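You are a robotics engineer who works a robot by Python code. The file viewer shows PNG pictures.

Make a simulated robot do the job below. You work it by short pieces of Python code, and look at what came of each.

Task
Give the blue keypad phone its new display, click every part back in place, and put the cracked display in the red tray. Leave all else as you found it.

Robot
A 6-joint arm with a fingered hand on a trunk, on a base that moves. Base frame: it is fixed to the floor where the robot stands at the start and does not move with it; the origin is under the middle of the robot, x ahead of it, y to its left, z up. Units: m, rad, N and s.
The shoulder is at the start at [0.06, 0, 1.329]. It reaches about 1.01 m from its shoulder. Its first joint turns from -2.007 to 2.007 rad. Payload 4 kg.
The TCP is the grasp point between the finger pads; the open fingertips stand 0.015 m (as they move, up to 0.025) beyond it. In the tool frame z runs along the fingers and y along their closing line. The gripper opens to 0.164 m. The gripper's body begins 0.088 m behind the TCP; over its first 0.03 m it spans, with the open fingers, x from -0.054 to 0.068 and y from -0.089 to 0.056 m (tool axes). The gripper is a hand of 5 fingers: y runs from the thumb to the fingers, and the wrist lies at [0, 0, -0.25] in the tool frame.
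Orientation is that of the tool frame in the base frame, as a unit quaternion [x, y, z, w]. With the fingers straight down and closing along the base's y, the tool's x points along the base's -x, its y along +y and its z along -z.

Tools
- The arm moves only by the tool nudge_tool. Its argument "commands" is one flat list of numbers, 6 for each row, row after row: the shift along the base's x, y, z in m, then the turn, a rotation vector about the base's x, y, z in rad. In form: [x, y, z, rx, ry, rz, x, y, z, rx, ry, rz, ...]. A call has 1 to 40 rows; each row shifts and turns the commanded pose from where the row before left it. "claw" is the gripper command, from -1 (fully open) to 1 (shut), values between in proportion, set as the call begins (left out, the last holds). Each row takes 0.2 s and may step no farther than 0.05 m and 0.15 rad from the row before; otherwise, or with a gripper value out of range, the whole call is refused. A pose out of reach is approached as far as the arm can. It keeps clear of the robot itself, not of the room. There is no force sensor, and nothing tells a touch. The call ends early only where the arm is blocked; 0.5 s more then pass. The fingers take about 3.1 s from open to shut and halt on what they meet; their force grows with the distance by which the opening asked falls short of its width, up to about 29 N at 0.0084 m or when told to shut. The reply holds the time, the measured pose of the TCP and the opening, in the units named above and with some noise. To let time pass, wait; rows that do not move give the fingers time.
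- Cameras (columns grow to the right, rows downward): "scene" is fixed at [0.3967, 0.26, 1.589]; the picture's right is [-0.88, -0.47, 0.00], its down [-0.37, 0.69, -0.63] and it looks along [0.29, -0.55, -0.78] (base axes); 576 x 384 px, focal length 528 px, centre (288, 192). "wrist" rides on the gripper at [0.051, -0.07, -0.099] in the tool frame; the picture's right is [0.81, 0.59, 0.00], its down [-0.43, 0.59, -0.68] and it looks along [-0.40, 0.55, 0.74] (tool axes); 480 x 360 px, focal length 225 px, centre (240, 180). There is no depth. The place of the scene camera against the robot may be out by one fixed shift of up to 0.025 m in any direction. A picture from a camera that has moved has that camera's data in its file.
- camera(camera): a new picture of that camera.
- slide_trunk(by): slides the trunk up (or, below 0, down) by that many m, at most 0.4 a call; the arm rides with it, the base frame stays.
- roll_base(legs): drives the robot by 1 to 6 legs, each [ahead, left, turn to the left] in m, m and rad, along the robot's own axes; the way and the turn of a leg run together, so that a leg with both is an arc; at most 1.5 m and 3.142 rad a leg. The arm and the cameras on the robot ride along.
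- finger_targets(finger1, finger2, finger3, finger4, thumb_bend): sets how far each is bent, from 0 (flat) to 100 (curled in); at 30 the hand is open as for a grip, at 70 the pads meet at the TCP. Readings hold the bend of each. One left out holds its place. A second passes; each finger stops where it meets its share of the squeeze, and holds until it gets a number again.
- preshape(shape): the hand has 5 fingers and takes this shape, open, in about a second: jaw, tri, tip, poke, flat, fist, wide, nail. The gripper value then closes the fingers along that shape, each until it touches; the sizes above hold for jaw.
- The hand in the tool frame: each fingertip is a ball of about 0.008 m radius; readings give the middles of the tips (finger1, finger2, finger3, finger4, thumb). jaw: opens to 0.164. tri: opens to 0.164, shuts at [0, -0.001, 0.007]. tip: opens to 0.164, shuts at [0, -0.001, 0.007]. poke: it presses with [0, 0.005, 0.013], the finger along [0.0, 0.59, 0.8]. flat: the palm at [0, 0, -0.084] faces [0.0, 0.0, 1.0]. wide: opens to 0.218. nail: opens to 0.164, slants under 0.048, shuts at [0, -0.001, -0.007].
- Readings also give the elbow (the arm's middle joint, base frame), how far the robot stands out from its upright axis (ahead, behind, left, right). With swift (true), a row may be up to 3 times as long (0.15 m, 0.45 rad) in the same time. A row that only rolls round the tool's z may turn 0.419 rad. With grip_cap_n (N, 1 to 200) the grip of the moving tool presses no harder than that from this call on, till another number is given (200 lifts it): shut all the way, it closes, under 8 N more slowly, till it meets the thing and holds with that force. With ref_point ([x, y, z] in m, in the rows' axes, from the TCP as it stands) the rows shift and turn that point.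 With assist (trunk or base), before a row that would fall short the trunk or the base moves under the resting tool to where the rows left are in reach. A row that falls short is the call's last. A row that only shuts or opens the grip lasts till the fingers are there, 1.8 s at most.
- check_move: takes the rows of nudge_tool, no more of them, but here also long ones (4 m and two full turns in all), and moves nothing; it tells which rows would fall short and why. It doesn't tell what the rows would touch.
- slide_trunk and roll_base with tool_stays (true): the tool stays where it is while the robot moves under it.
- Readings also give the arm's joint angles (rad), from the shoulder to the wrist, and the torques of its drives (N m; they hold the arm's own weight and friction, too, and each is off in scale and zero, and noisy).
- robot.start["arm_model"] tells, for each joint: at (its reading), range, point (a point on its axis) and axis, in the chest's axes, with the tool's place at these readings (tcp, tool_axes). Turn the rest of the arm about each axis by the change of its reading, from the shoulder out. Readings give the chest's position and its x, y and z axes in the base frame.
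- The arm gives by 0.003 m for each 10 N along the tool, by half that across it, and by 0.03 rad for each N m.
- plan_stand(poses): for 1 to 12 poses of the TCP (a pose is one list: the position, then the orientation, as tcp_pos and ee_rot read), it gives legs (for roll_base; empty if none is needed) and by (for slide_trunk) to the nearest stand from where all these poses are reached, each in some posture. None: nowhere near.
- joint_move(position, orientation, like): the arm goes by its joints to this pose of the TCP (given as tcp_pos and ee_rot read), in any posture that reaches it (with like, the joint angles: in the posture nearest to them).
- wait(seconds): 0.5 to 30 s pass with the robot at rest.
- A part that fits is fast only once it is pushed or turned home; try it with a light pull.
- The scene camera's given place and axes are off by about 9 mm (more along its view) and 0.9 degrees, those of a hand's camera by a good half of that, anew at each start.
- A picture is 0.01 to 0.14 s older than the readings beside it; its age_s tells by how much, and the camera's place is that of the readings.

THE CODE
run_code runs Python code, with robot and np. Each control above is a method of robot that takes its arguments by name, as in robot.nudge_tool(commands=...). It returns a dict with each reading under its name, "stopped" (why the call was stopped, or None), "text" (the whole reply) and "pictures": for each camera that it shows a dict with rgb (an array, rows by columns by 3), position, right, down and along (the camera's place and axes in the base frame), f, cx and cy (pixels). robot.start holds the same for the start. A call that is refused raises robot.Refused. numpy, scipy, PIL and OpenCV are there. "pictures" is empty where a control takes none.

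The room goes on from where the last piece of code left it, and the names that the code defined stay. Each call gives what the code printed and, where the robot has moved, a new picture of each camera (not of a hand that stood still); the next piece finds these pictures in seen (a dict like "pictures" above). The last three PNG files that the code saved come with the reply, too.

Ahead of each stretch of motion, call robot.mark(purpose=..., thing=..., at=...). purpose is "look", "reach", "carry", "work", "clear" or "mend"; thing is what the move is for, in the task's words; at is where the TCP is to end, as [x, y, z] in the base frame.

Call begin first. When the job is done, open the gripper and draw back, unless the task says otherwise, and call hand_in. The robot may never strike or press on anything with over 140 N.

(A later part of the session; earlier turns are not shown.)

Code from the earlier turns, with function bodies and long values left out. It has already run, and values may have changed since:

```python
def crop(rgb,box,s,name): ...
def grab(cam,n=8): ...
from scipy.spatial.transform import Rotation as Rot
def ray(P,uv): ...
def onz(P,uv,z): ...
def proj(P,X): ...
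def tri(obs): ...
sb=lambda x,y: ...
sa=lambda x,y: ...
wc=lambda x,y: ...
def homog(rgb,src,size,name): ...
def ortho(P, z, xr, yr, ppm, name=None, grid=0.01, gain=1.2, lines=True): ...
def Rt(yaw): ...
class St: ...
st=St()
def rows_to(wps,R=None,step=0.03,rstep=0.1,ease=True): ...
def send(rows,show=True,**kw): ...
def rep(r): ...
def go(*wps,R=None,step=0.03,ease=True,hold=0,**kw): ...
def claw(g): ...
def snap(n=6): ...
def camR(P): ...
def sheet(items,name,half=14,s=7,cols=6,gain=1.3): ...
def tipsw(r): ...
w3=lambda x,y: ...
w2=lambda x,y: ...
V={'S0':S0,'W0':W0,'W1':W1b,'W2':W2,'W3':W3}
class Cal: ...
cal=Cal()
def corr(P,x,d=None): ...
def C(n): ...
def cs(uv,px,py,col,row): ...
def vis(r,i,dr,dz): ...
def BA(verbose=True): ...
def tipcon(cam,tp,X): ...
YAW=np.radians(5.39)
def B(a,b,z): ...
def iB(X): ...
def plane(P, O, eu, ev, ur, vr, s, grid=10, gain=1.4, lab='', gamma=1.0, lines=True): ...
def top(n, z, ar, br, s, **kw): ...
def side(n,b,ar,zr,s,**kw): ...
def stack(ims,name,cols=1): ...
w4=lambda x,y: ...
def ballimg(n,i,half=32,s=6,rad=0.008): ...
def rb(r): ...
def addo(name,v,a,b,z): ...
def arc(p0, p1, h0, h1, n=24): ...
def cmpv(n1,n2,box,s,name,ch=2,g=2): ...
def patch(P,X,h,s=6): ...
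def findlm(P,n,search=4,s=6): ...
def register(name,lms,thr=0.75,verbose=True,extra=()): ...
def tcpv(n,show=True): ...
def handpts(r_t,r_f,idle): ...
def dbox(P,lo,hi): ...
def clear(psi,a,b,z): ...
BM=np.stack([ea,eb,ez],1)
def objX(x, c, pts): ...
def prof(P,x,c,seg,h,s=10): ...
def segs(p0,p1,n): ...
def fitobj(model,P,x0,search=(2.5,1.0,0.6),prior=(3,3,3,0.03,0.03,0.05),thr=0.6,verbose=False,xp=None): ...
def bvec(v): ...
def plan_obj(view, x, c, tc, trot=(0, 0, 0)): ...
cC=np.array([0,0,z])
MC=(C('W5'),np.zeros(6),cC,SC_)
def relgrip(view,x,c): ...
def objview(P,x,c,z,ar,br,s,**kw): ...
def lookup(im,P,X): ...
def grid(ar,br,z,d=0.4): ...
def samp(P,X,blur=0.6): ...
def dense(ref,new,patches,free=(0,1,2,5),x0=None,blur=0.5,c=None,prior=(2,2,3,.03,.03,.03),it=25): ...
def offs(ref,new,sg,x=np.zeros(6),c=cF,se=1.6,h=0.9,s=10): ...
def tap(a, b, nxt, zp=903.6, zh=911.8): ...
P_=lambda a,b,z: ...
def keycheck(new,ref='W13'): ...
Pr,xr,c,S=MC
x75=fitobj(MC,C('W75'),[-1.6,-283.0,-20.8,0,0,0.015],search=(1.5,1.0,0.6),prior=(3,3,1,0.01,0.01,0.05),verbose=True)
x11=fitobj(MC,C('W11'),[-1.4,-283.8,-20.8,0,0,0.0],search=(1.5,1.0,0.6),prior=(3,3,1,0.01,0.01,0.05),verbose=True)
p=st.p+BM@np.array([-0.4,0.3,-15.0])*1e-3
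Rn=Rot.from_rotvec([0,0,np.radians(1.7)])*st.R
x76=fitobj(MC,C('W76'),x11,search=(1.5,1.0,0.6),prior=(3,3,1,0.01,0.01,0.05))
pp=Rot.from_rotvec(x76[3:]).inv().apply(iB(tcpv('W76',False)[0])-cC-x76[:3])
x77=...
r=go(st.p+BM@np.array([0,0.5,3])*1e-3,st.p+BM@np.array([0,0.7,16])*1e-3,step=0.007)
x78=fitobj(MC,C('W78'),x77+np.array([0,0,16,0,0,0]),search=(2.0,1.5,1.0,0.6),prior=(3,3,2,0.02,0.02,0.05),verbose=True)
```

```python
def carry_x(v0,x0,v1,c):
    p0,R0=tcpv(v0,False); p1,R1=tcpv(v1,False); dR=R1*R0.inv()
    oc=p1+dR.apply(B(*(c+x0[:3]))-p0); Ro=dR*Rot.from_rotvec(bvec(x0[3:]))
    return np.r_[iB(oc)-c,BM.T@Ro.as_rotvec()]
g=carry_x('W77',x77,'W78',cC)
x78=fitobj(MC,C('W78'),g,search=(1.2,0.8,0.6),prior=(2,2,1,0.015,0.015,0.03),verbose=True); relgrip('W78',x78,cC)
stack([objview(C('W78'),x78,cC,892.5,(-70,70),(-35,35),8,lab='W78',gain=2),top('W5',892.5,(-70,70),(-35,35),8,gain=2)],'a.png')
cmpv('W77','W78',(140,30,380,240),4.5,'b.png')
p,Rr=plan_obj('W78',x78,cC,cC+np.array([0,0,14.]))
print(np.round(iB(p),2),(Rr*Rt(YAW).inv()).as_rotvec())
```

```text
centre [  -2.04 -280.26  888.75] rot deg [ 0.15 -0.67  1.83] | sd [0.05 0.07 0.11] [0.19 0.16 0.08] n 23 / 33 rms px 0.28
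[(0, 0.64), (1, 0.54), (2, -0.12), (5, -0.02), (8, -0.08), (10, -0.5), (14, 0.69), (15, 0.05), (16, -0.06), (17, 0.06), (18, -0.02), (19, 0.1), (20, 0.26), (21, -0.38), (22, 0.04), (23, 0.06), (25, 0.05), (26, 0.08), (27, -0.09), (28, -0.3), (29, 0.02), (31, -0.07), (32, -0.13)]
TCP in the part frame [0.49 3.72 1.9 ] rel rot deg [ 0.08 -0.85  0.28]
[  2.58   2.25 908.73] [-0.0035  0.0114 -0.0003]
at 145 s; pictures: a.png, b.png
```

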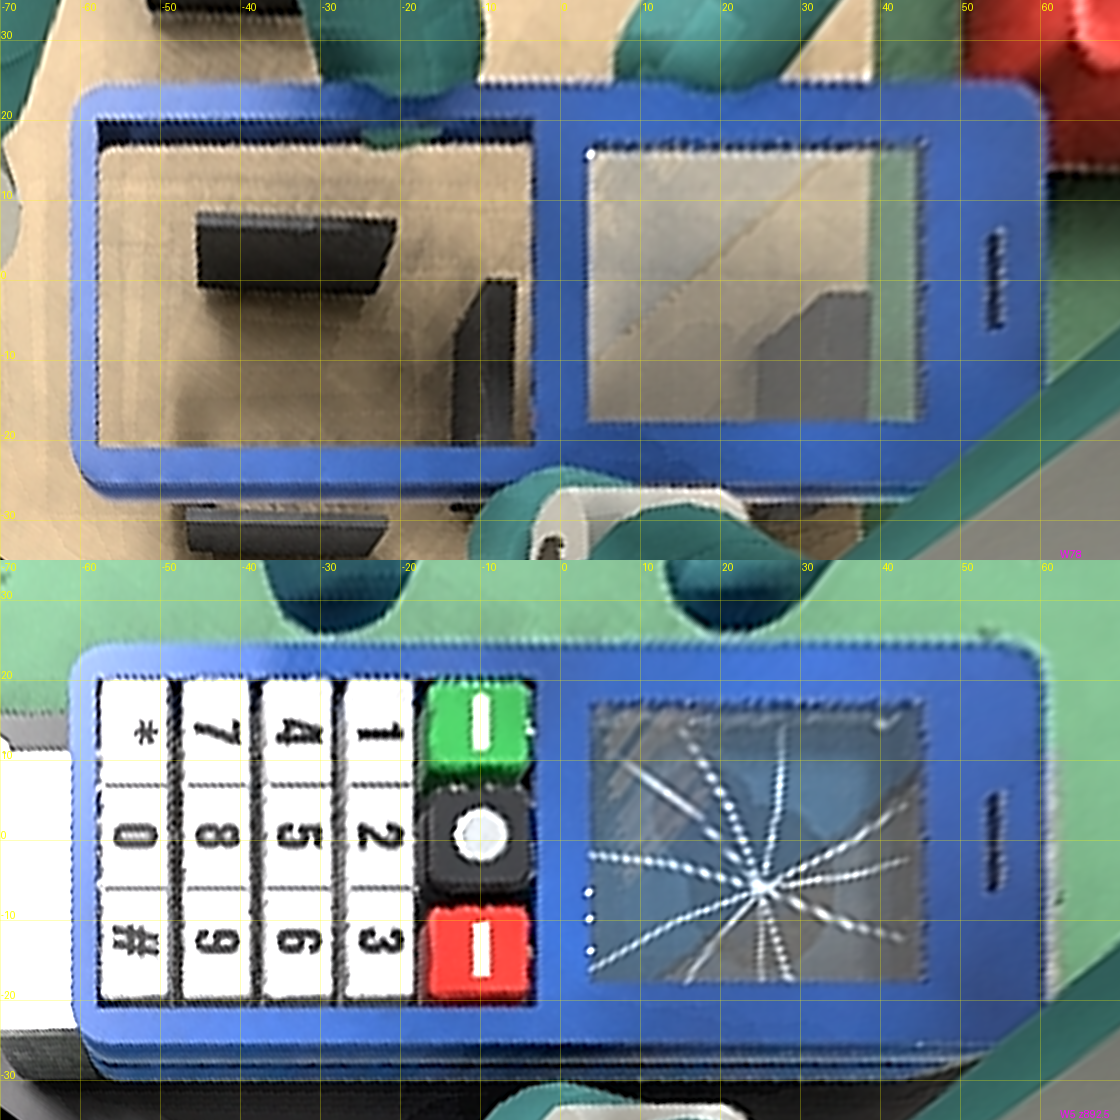

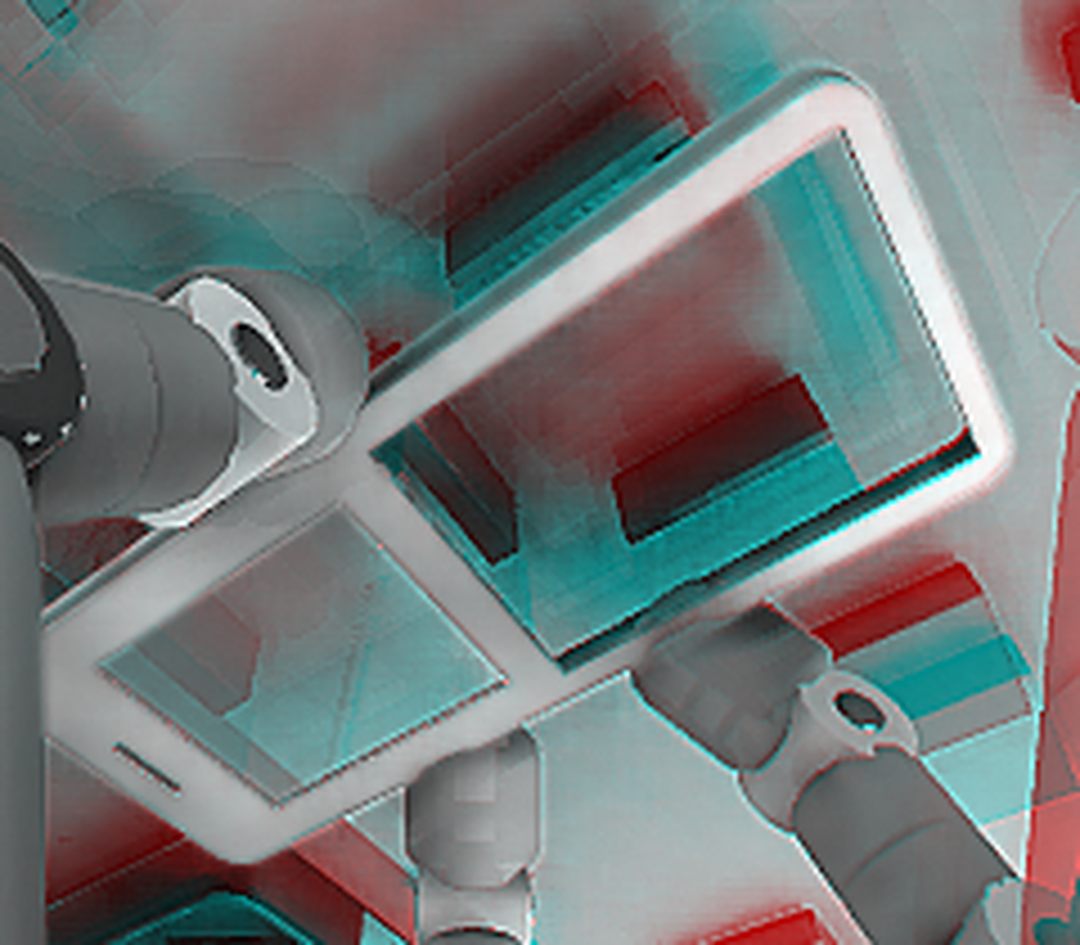

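```python
p1=B(2.2,2.3,907.0)
Rn=Rot.from_rotvec(bvec([-0.002,0.005,0.0]))*Rt(YAW)
r=go(*arc(st.p,p1,0.035,0.04),R=Rn,step=0.04,hold=1); rb(r)
V['W79']=snap(8); register('W79',['hFR','hNL','hNR','b2','ncirc','nfar']); tcpv('W79')
g=carry_x('W78',x78,'W79',cC); print(np.round(cC+g[:3],2),np.round(np.degrees(g[3:]),2))
x79=fitobj(MC,C('W79'),g,search=(1.2,0.8,0.6),prior=(2,2,1,0.015,0.015,0.03),verbose=True); relgrip('W79',x79,cC)
stack([objview(C('W79'),x79,cC,892.5,(-70,70),(-35,35),8,lab='W79',gain=2),top('W5',892.5,(-70,70),(-35,35),8,gain=2)],'a.png')
```

```text
cmd [0.6785 0.0006 0.907 ] tcp [0.6763, 0.0018, 0.9074] d(mm) [-2.2  1.2  0.4] rot err [-0.     0.005 -0.   ] gap 0.0519 stopped None
   tips [[0.0966, -0.0315, 0.0023], [0.0179, 0.0248, 0.006], [-0.0178, 0.0261, 0.0058], [-0.09, -0.0282, 0.0053], [-0.0001, -0.0342, 0.0075]] tq [0.41, -23.49, 0.88, -5.69, -0.08, -0.02, 0.11] trunk [-0.857, 0.133]
   bench tcp [  0.1   3.7 907.4] rot [-0.0025  0.0099 -0.    ] tips [[-17.8, 28.5, 901.5], [17.9, 29.8, 901.4], [0.2, -30.5, 900.0]]
W79 d [ 0.9  0.3  1.4  1.1 -0.4 -0.8] [('ncirc', 0.97, [-0.0, 0.1]), ('nfar', 0.94, [-0.0, -0.0])]
W79 visual tcp [ -0.43   3.06 907.59] rot [-0.0015  0.0071 -0.0012] | minus cmd [-2.63  0.76  0.59]
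[ -0.89  -0.66 905.69] [-0.07 -0.44  0.22]
centre [ -0.83  -1.4  905.38] rot deg [0.46 0.12 0.28] | sd [0.04 0.05 0.09] [0.17 0.12 0.06] n 27 / 33 rms px 0.14
[(0, -0.09), (1, -0.26), (2, 0.01), (8, -0.09), (9, -0.15), (10, 0.37), (11, -0.01), (13, -0.12), (14, 0.28), (15, -0.01), (16, -0.04), (17, -0.01), (18, 0.05), (19, 0.13), (20, 0.14), (21, -0.3), (22, 0.1), (23, -0.07), (24, -0.05), (25, 0.01), (26, 0.02), (27, 0.04), (28, -0.11), (29, 0.03), (30, 0.01), (31, 0.19), (32, 0.11)]
TCP in the part frame [0.42 4.47 2.18] rel rot deg [ 0.53 -0.25  0.35]
at 149 s; pictures: scene, wrist, a.png
```

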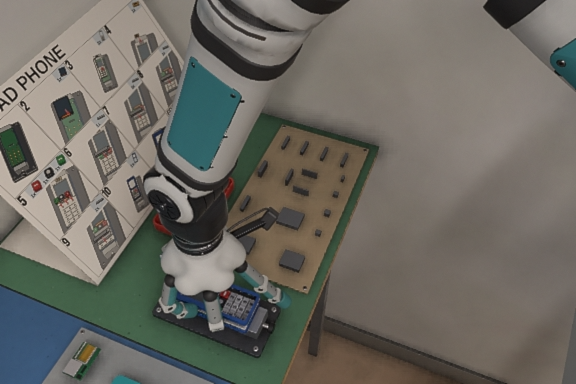

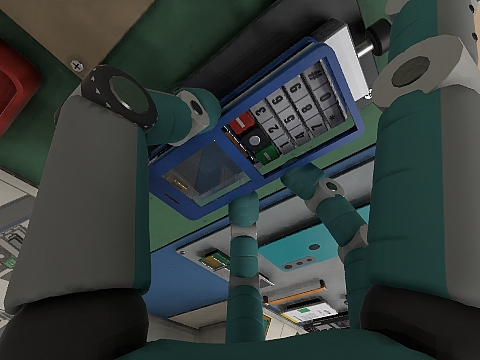

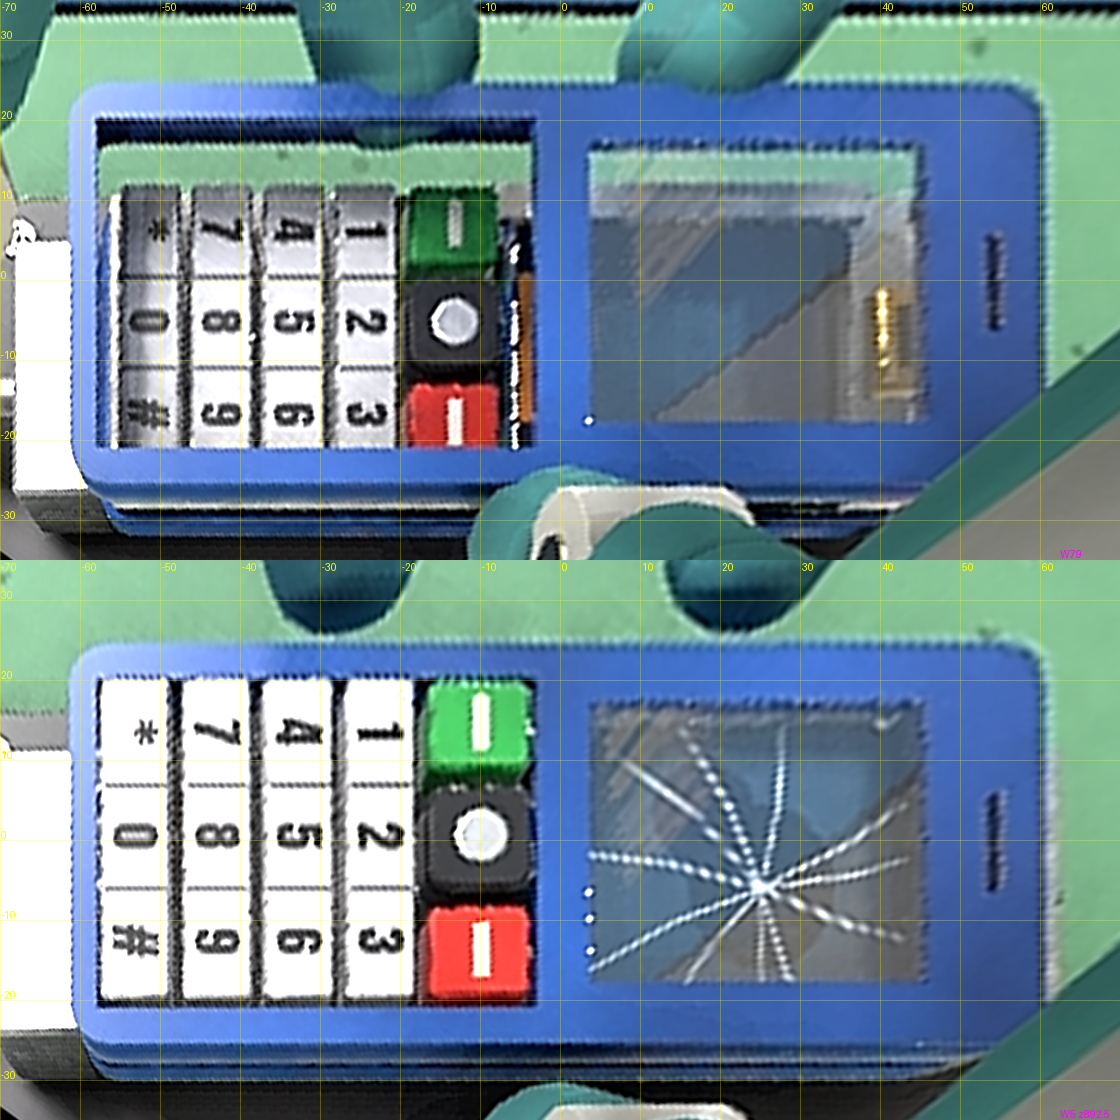

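```python
def regkeys(n,br=(-12,17),ar=(-55,-7),ref='W5',lms=('hFR','hNL','hNR','b2','ncirc','nfar')):
    extra=[]
    P=C(n)
    for a in (-22.8,-32.8,-42.9,-52.9):
        for b in (-12.8,-0.2,12.8):
            if not (br[0]<=b-3.5 and b+3.5<=br[1] and ar[0]<=a-2): continue
            o,sd,s=dense(ref,n,[grid((a-3.2,a+3.2),(b-3.5,b+3.5),893.4,0.25)],free=(0,1))
            extra.append(('k%d_%d'%(a,b),B(a,b,893.4),proj(P,B(a+o[0],b+o[1],893.4)),1.0))
    for b in (-14,-0.2,13.4):
        if not (br[0]<=b-4 and b+4<=br[1]): continue
        o,sd,s=dense(ref,n,[grid((-14,-6.5),(b-4.2,b+4.2),893.4,0.25)],free=(0,1))
        extra.append(('k_%d'%b,B(-10.2,b,893.4),proj(P,B(-10.2+o[0],b+o[1],893.4)),1.0))
    register(n,lms,thr=0.7,extra=extra)
regkeys('W79',br=(-6,18)); tcpv('W79')
x79=fitobj(MC,C('W79'),x79,search=(1.2,0.8,0.6),prior=(2,2,1,0.015,0.015,0.03)); relgrip('W79',x79,cC)
p,Rr=plan_obj('W79',x79,cC,cC+np.array([0,0,4.]))
print(np.round(iB(p),2),np.degrees((Rr*st.R.inv()).as_rotvec()))
```

```text
W79 d [ 1.1  0.5  1.2  1.  -0.8 -0.2] [('k-22_0', 1.0, [0.0, -0.0]), ('k-22_12', 1.0, [-0.0, -0.0]), ('k-32_0', 1.0, [0.0, 0.0]), ('k-32_12', 1.0, [-0.1, -0.1]), ('k-42_0', 1.0, [0.0, -0.0]), ('k-42_12', 1.0, [-0.0, -0.0]), ('k-52_0', 1.0, [-0.0, 0.1]), ('k-52_12', 1.0, [-0.1, -0.4]), ('k_0', 1.0, [-0.0, 0.1]), ('k_13', 1.0, [0.4, 0.7]), ('ncirc', 0.97, [0.0, 0.2]), ('nfar', 0.94, [-0.1, -0.1])]
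W79 visual tcp [ -0.24   3.24 907.46] rot [-0.0016  0.0067 -0.0006] | minus cmd [-2.44  0.94  0.46]
centre [ -0.63  -1.22 905.24] rot deg [0.47 0.1  0.32] | sd [0.04 0.05 0.09] [0.17 0.12 0.06] n 27 / 33 rms px 0.14
TCP in the part frame [0.42 4.47 2.18] rel rot deg [ 0.55 -0.24  0.35]
[  2.86   3.53 898.22] [-0.4554 -0.1454 -0.3165]
at 149 s; pictures: none, as the robot has not moved
```

```python
Rr=Rot.from_rotvec(bvec(np.radians([-0.3,-0.05,-0.3])))*st.R
q=iB(p)
r=go(B(q[0],q[1],903.5),B(q[0],q[1],898.4),R=Rr,step=0.004,hold=1); rb(r)
V['W80']=snap(8); register('W80',['hFR','hNL','hNR','b2','ncirc','nfar'],verbose=False); regkeys('W80',br=(-17,18)); tcpv('W80')
g=carry_x('W79',x79,'W80',cC); print(np.round(cC+g[:3],2),np.round(np.degrees(g[3:]),2))
x80=fitobj(MC,C('W80'),g,search=(1.2,0.8,0.6),prior=(2,2,1,0.015,0.015,0.03)); relgrip('W80',x80,cC)
stack([top('W80',892.5+x80[2],(-70,70),(-35,35),8,gain=2),top('W5',892.5,(-70,70),(-35,35),8,gain=2)],'a.png')
```

```text
cmd [0.679  0.0019 0.8984] tcp [0.6788, 0.0029, 0.8991] d(mm) [-0.2  1.   0.7] rot err [-0.003  0.002 -0.003] gap 0.052 stopped None
   tips [[0.0966, -0.0315, 0.0023], [0.019, 0.0252, 0.0065], [-0.019, 0.025, 0.0055], [-0.09, -0.0282, 0.0053], [-0.0001, -0.0342, 0.0075]] tq [-0.36, -22.17, 0.31, -4.24, -0.03, -0.06, 0.01] trunk [-0.857, 0.133]
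   bench tcp [  2.7   4.6 899.1] rot [-0.0103  0.0055 -0.008 ] tips [[-16.1, 29.9, 892.5], [21.9, 29.4, 893.2], [2.5, -29.7, 891.9]]
W80 d [0.1 1.5 0.6 0.5 0.8 0.4] [('k-22_-12', 1.0, [0.0, -0.0]), ('k-22_0', 1.0, [-0.1, 0.0]), ('k-22_12', 1.0, [-0.0, -0.1]), ('k-32_-12', 1.0, [-0.0, 0.1]), ('k-32_0', 1.0, [-0.1, 0.0]), ('k-32_12', 1.0, [-0.1, 0.0]), ('k-42_-12', 1.0, [-0.1, 0.1]), ('k-42_0', 1.0, [-0.1, 0.0]), ('k-42_12', 1.0, [-0.1, 0.0]), ('k-52_-12', 1.0, [0.2, 0.0]), ('k-52_0', 1.0, [0.0, -0.0]), ('k-52_12', 1.0, [0.5, -0.3]), ('k_0', 1.0, [-0.0, -0.0]), ('k_13', 1.0, [0.2, 0.2]), ('ncirc', 0.97, [-0.1, 0.1]), ('nfar', 0.95, [0.2, -0.1])]
W80 visual tcp [  1.73   4.03 899.85] rot [-0.0102  0.0056 -0.0086] | minus cmd [-1.12  0.5   1.45]
[  1.3   -0.44 897.67] [-0.03  0.09 -0.14]
centre [  1.27  -0.71 897.84] rot deg [ 0.05 -0.12 -0.2 ] | sd [0.03 0.04 0.07] [0.16 0.11 0.06] n 29 / 33 rms px 0.19
TCP in the part frame [0.45 4.74 2.  ] rel rot deg [ 0.64 -0.44  0.29]
at 150 s; pictures: scene, wrist, a.png
```

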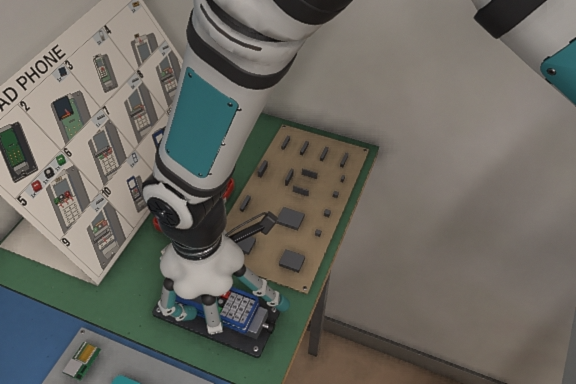

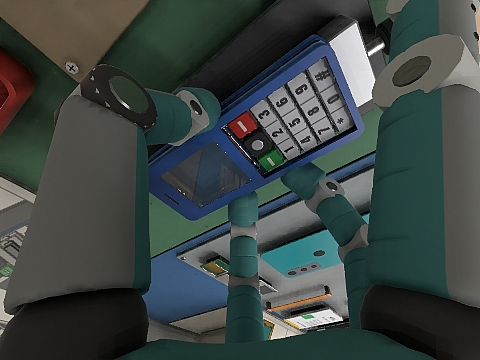

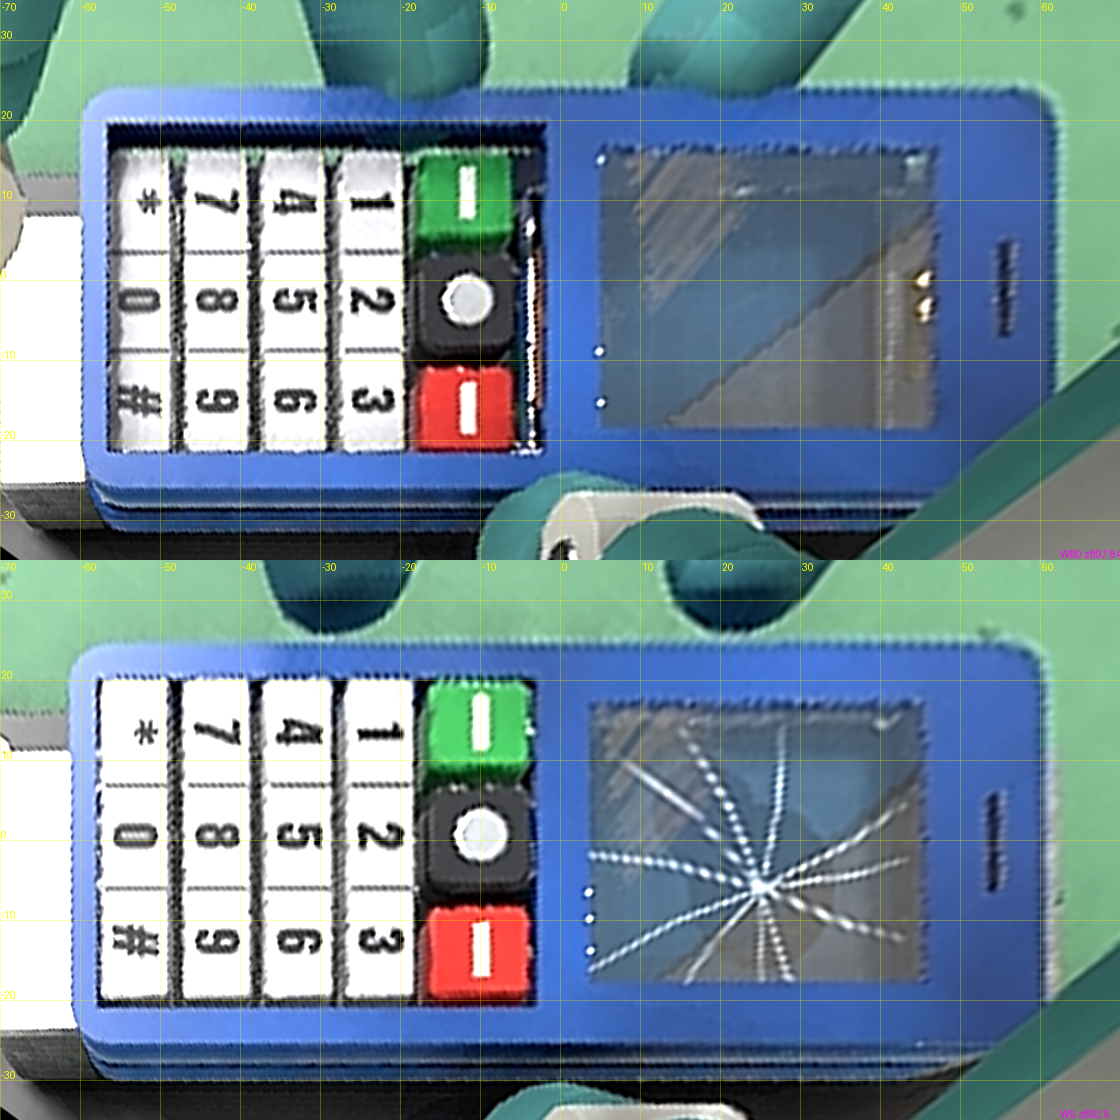

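```python
q=iB(st.p)
Rn=Rot.from_rotvec([0,0,np.radians(0.15)])*st.R
r=go(B(q[0]-1.0,q[1]+0.4,q[2]+1.0),R=Rn,step=0.002,hold=1); rb(r)
def meas(n,prev,xp):
    V[n]=snap(8); register(n,['hFR','hNL','hNR','b2','ncirc','nfar'],verbose=False)
    import io,contextlib
    with contextlib.redirect_stdout(io.StringIO()): regkeys(n,br=(-17,18),ar=(-47,-7))
    tcpv(n)
    g=carry_x(prev,xp,n,cC)
    x=fitobj(MC,C(n),g,search=(1.2,0.8,0.6),prior=(2,2,1,0.015,0.015,0.03)); relgrip(n,x,cC); return x
x81=meas('W81','W80',x80)
stack([top('W81',892.5+x81[2],(-70,70),(-35,35),8,gain=2),top('W5',892.5,(-70,70),(-35,35),8,gain=2)],'a.png')
```

```text
cmd [0.678  0.0022 0.8994] tcp [0.6751, 0.0032, 0.8998] d(mm) [-2.9  1.   0.4] rot err [-0.003  0.002 -0.005] gap 0.052 stopped None
   tips [[0.0966, -0.0315, 0.0023], [0.0175, 0.0249, 0.0064], [-0.019, 0.025, 0.0055], [-0.09, -0.0282, 0.0053], [-0.0001, -0.0342, 0.0075]] tq [-0.79, -23.16, 0.31, -4.84, -0.25, -0.06, 0.13] trunk [-0.857, 0.133]
   bench tcp [ -0.9   5.2 899.8] rot [-0.0103  0.0055 -0.008 ] tips [[-18.3, 30.2, 893.3], [18.2, 30.0, 893.9], [-1.1, -29.1, 892.6]]
W81 visual tcp [ -0.43   5.17 899.61] rot [-0.0091  0.006  -0.0091] | minus cmd [-2.28  1.24  0.21]
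centre [ -0.88   0.47 897.54] rot deg [-0.03  0.09 -0.25] | sd [0.03 0.05 0.07] [0.16 0.11 0.06] n 26 / 33 rms px 0.14
TCP in the part frame [0.42 4.71 2.08] rel rot deg [ 0.48 -0.25  0.27]
at 151 s; pictures: scene, wrist, a.png
```

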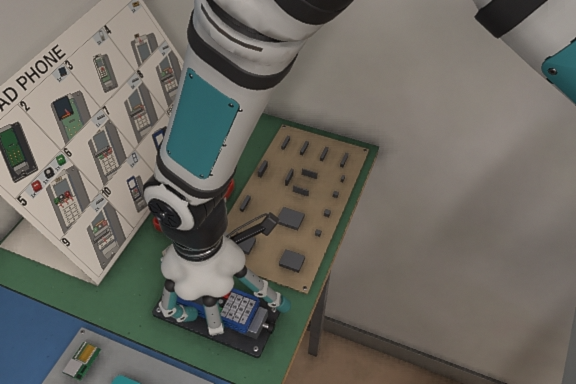

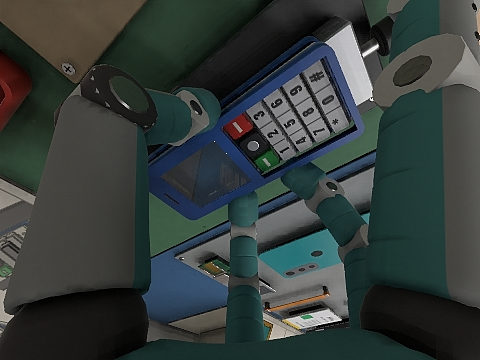

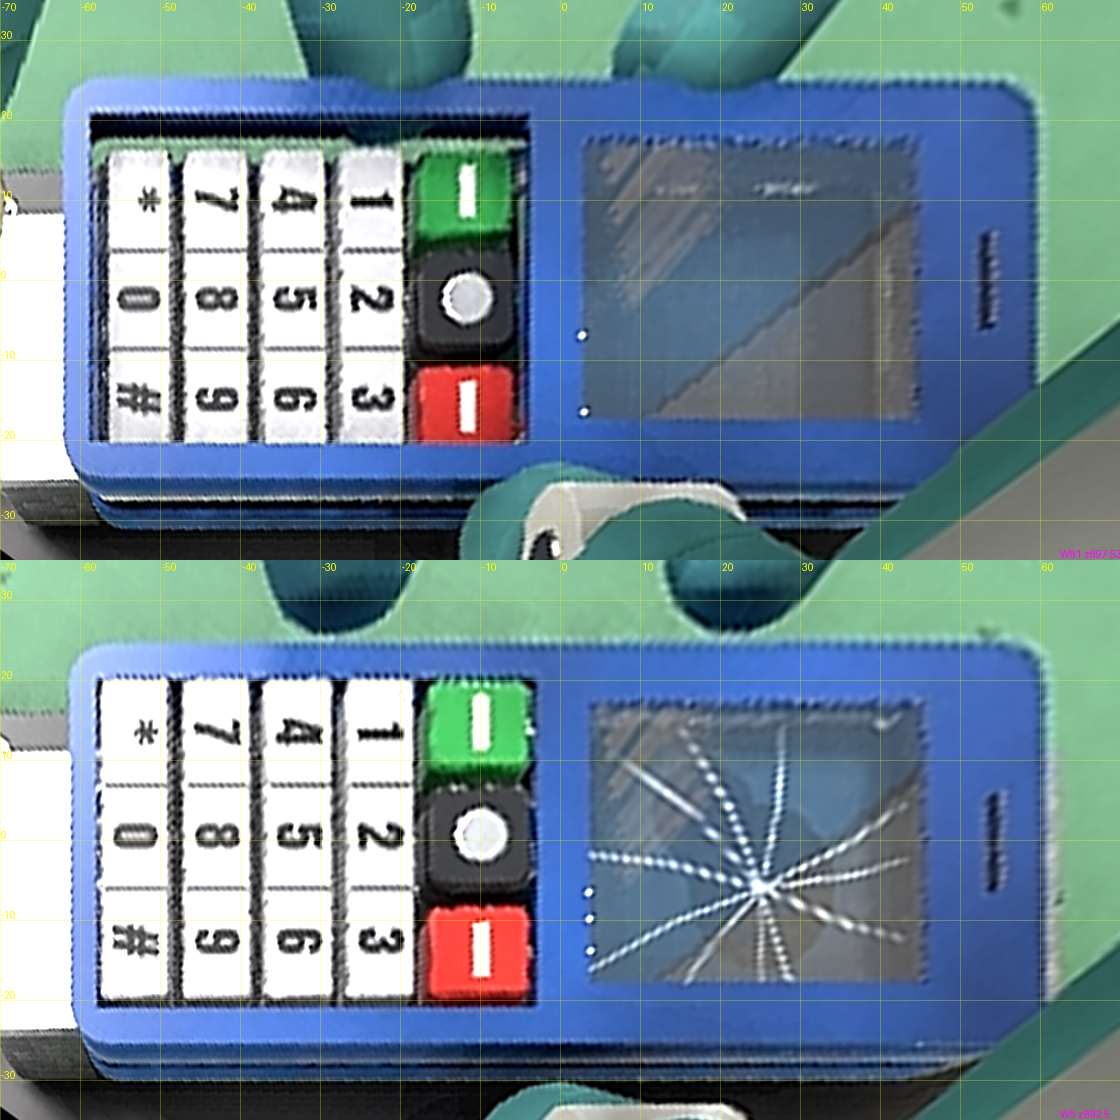

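```python
q=iB(st.p)
Rn=Rot.from_rotvec([0,0,np.radians(0.2)])*st.R
r=go(B(q[0]+0.4,q[1]-0.25,q[2]-2.2),R=Rn,step=0.0015,hold=1); rb(r)
x82=meas('W82','W81',x81)
stack([top('W82',892.5+x82[2],(-70,70),(-35,35),8,gain=2),top('W5',892.5,(-70,70),(-35,35),8,gain=2)],'a.png')
```

```text
cmd [0.6784 0.002  0.8972] tcp [0.6772, 0.0021, 0.8984] d(mm) [-1.2  0.1  1.2] rot err [ 0.002 -0.006 -0.001] gap 0.052 stopped None
   tips [[0.0966, -0.0315, 0.0023], [0.0175, 0.0249, 0.0064], [-0.019, 0.025, 0.0055], [-0.09, -0.0282, 0.0053], [0.0003, -0.0352, 0.0069]] tq [-0.1, -22.63, 0.12, -4.67, -0.14, -0.04, 0.11] trunk [-0.857, 0.133]
   bench tcp [  1.1   3.9 898.4] rot [-0.0059 -0.0023 -0.    ] tips [[-16.4, 28.8, 891.8], [20.1, 28.9, 892.8], [0.8, -31.3, 891.7]]
W82 visual tcp [  0.5   4.5 897.9] rot [-0.0058 -0.0013 -0.0006] | minus cmd [-1.75  0.82  0.7 ]
centre [  0.44  -0.12 895.38] rot deg [ 0.5  -0.6  -0.04] | sd [0.05 0.06 0.1 ] [0.17 0.11 0.08] n 31 / 33 rms px 0.27
TCP in the part frame [0.09 4.65 2.48] rel rot deg [ 0.89 -0.47  0.  ]
at 152 s; pictures: scene, wrist, a.png
```

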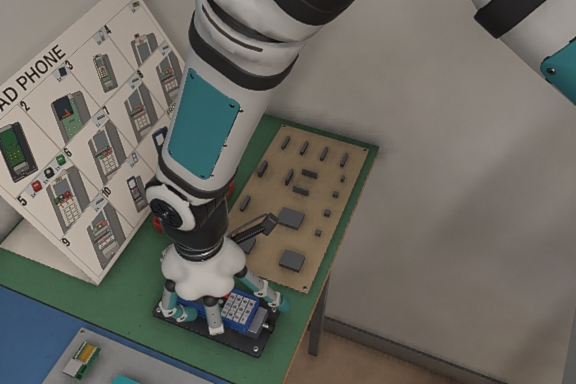

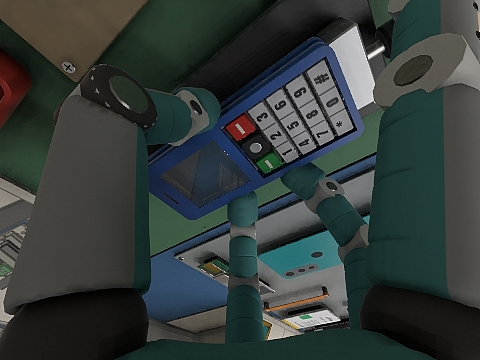

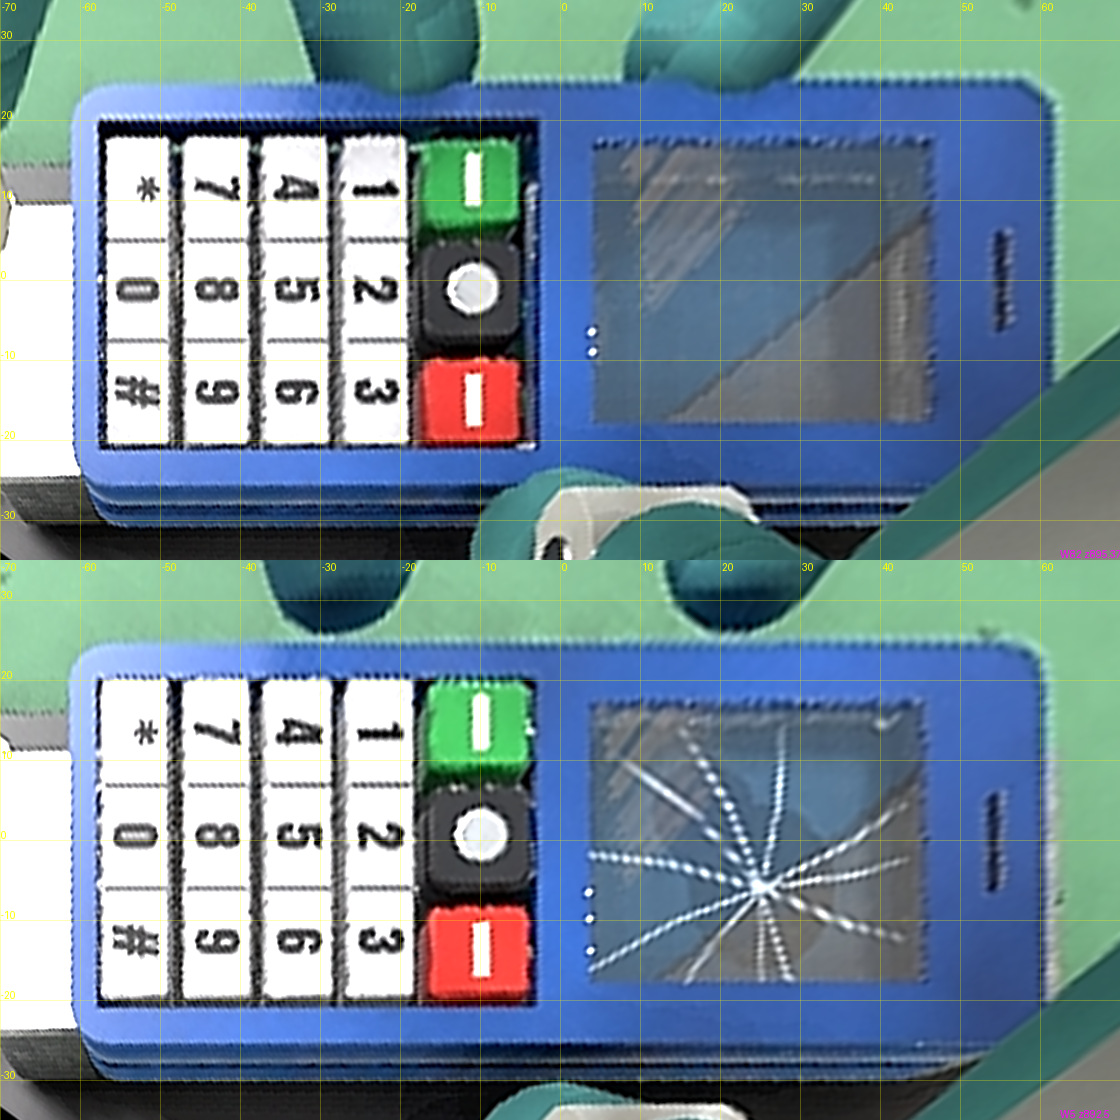

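```python
q=iB(st.p)
r=go(B(q[0]-0.2,q[1],q[2]-3.2),step=0.002,hold=1); rb(r)
x83=meas('W83','W82',x82)
stack([top('W83',892.5+x83[2],(-70,70),(-35,35),8,gain=2),top('W5',892.5,(-70,70),(-35,35),8,gain=2)],'a.png')
```

```text
cmd [0.6782 0.002  0.894 ] tcp [0.6755, 0.0025, 0.8939] d(mm) [-2.7  0.5 -0.1] rot err [-0.    -0.006 -0.001] gap 0.052 stopped None
   tips [[0.0966, -0.0318, 0.0025], [0.0175, 0.0249, 0.0064], [-0.0188, 0.0252, 0.0051], [-0.09, -0.0282, 0.0053], [0.0007, -0.0337, 0.0069]] tq [0.42, -21.69, 0.4, -4.7, -0.21, 0.24, 0.2] trunk [-0.857, 0.133]
   bench tcp [ -0.6   4.5 893.9] rot [-0.0079 -0.0024 -0.    ] tips [[-18.1, 29.3, 887.3], [18.2, 29.6, 888.6], [-1.3, -29.3, 887.3]]
W83 visual tcp [  0.21   4.6  894.75] rot [-0.007  -0.0012 -0.0002] | minus cmd [-1.85  0.91  0.75]
centre [  0.    -0.06 892.74] rot deg [-0.19 -0.11  0.05] | sd [0.03 0.04 0.07] [0.13 0.09 0.06] n 33 / 33 rms px 0.09
TCP in the part frame [0.21 4.65 2.03] rel rot deg [ 0.22 -0.05  0.06]
at 153 s; pictures: scene, wrist, a.png
```

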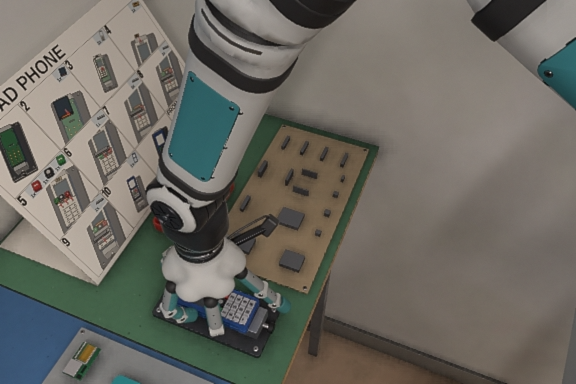

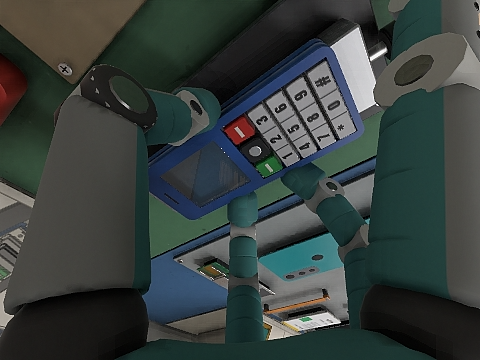

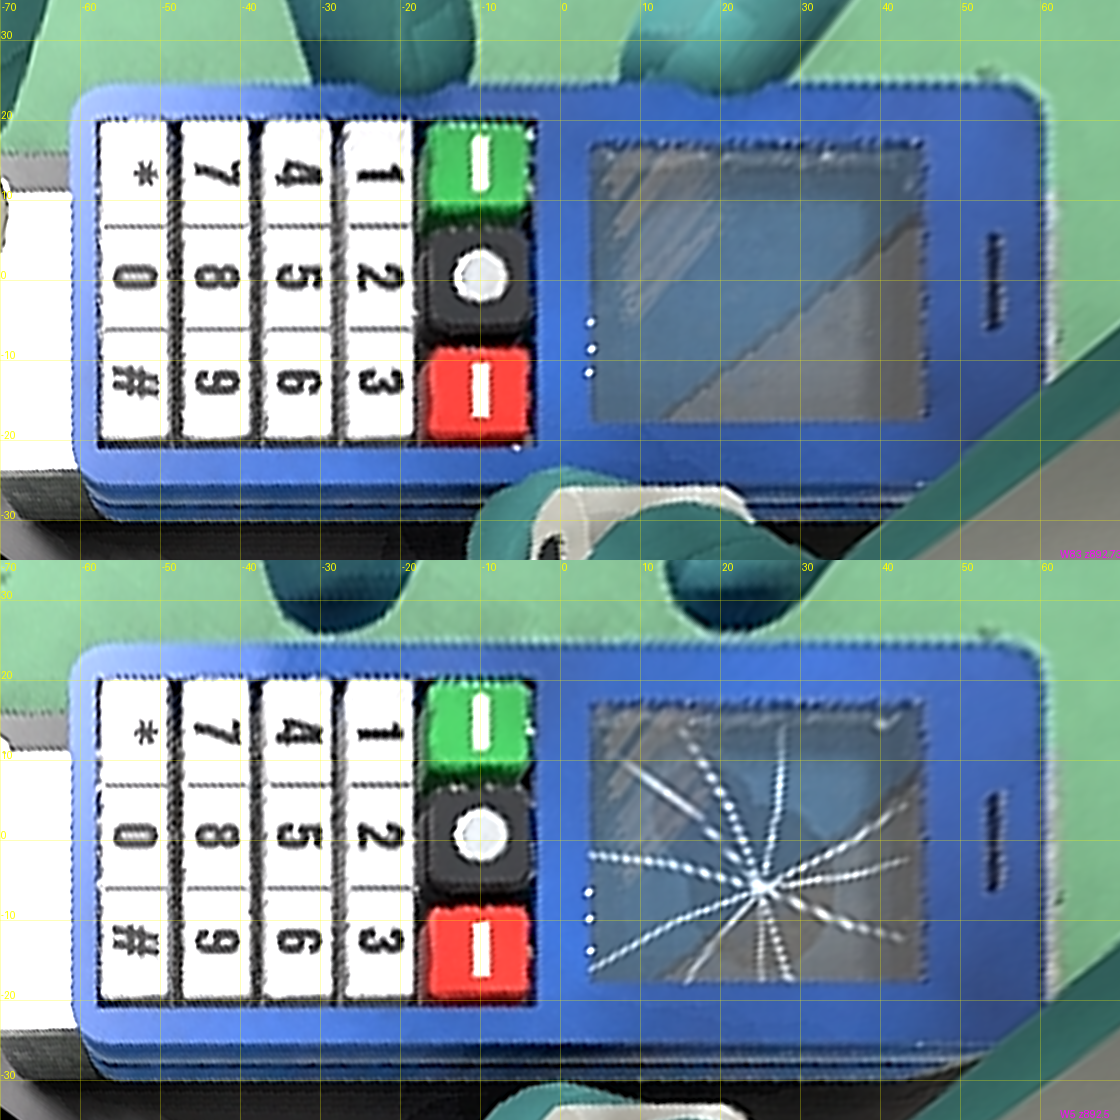

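```python
robot.mark(purpose='work',thing='front cover of the phone (press home)',at=[float(v) for v in B(0.2,4.6,894.2)])
q=iB(st.p)
r=go(B(q[0],q[1],q[2]-5.5),step=0.003,hold=1); rb(r)
x84=meas('W84','W83',x83)
stack([top('W84',892.5,(-70,70),(-35,35),8,gain=2),top('W5',892.5,(-70,70),(-35,35),8,gain=2)],'a.png')
```

```text
cmd [0.6782 0.002  0.8885] tcp [0.6756, 0.0022, 0.8925] d(mm) [-2.6  0.2  4. ] rot err [-0.002 -0.006 -0.001] gap 0.0526 stopped None
   tips [[0.0966, -0.0318, 0.0025], [0.0188, 0.025, 0.0056], [-0.0188, 0.0252, 0.0051], [-0.09, -0.0282, 0.0053], [0.0007, -0.0337, 0.0069]] tq [-0.47, -17.6, 0.28, -4.36, -0.14, -0.53, 0.08] trunk [-0.857, 0.133]
   bench tcp [ -0.5   4.2 892.5] rot [-0.0099 -0.0025 -0.    ] tips [[-19.3, 29.1, 886.6], [18.3, 29.3, 887.2], [-1.2, -29.6, 885.9]]
W84 visual tcp [  0.51   4.92 893.21] rot [-0.008  -0.0021 -0.0009] | minus cmd [-1.55  1.24  4.71]
centre [  0.02   0.08 892.4 ] rot deg [-0.03 -0.1   0.02] | sd [0.03 0.04 0.06] [0.14 0.09 0.06] n 33 / 33 rms px 0.11
TCP in the part frame [0.49 4.85 0.81] rel rot deg [0.43 0.02 0.07]
at 154 s; pictures: scene, wrist, a.png
```

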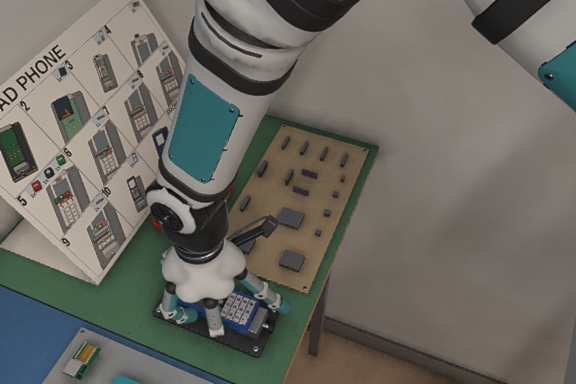

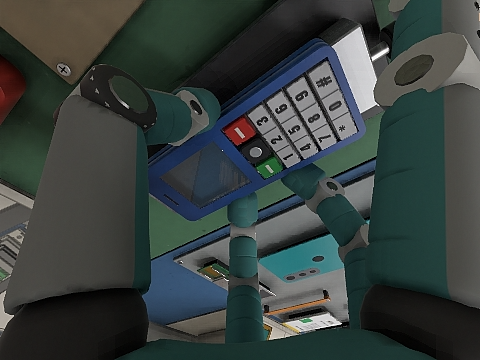

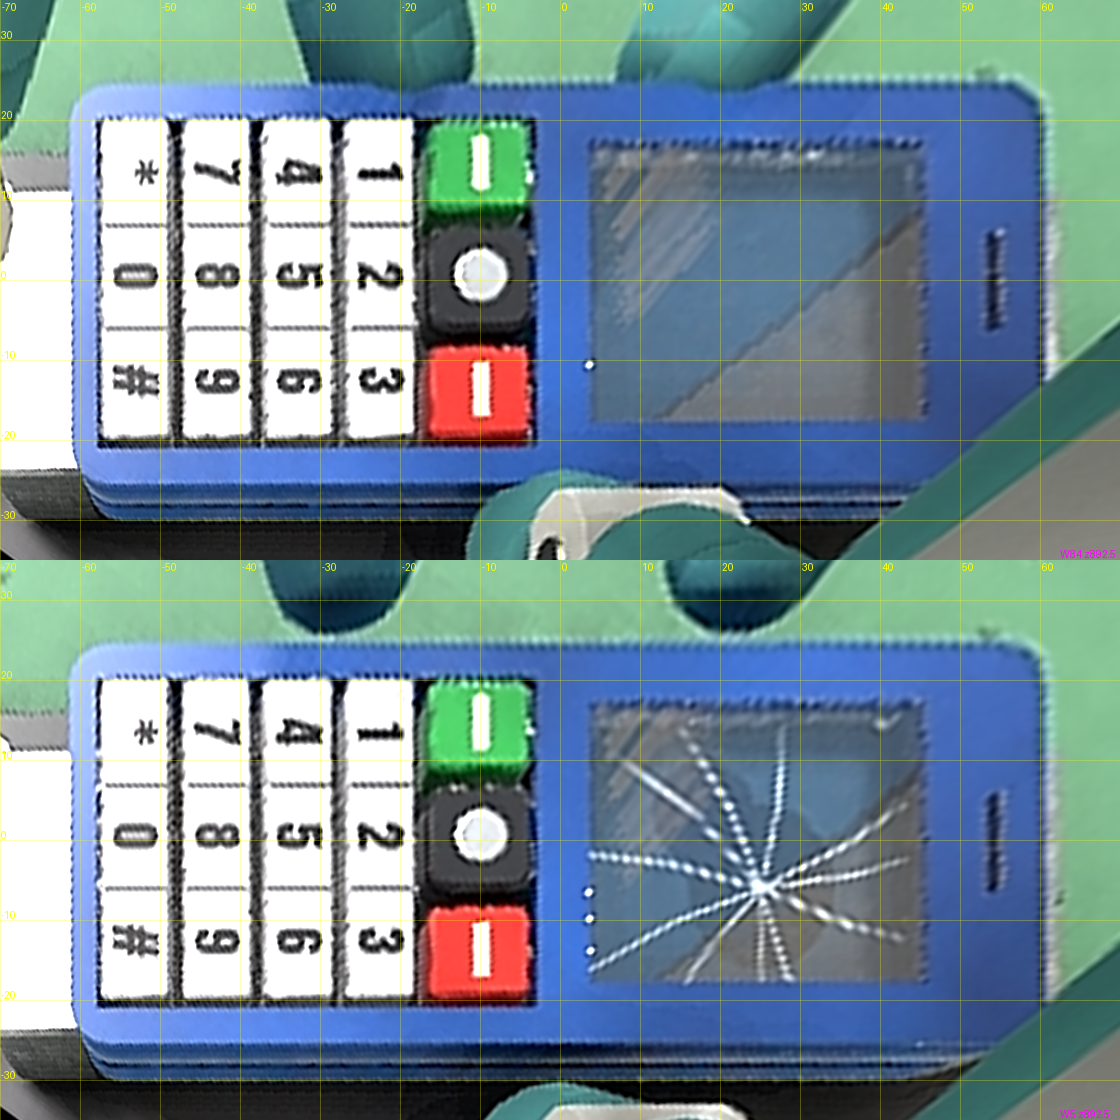

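```python
robot.mark(purpose='work',thing='front cover of the phone (light pull to check the click)',at=[float(v) for v in B(0.2,4.6,895)])
q=iB(st.p)
r=go(B(q[0],q[1],896.0),step=0.003,hold=1); rb(r)
x85=meas('W85','W84',x84)
x85=fitobj(MC,C('W85'),np.zeros(6),search=(1.5,0.8,0.6)); relgrip('W85',x85,cC)
stack([top('W85',892.5,(-70,70),(-35,35),8,gain=2),top('W5',892.5,(-70,70),(-35,35),8,gain=2)],'a.png')
```

```text
cmd [0.6782 0.002  0.896 ] tcp [0.6763, 0.0022, 0.8952] d(mm) [-1.9  0.2 -0.8] rot err [ 0.002 -0.004  0.001] gap 0.0515 stopped None
   tips [[0.0966, -0.0318, 0.0025], [0.0188, 0.025, 0.0056], [-0.0194, 0.0246, 0.0062], [-0.09, -0.0282, 0.0053], [-0.0001, -0.0349, 0.0062]] tq [-0.1, -24.76, 0.2, -5.17, 0.0, 0.31, 0.02] trunk [-0.857, 0.133]
   bench tcp [  0.2   4.1 895.2] rot [-0.006  -0.0003  0.0019] tips [[-18.7, 29.0, 889.5], [19.5, 28.7, 888.8], [0.4, -30.8, 889.2]]
W85 visual tcp [  0.2    4.74 895.26] rot [-0.0061  0.0006 -0.0006] | minus cmd [-1.85  1.06 -0.74]
centre [ -0.02  -0.04 892.6 ] rot deg [-0.1  -0.03  0.06] | sd [0.03 0.04 0.07] [0.14 0.1  0.06] n 33 / 33 rms px 0.11
TCP in the part frame [0.22 4.78 2.67] rel rot deg [ 0.25 -0.07  0.09]
centre [ -0.02  -0.04 892.59] rot deg [-0.1  -0.03  0.05] | sd [0.03 0.04 0.07] [0.14 0.1  0.06] n 33 / 33 rms px 0.11
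TCP in the part frame [0.23 4.77 2.67] rel rot deg [ 0.25 -0.07  0.09]
at 155 s; pictures: scene, wrist, a.png
```

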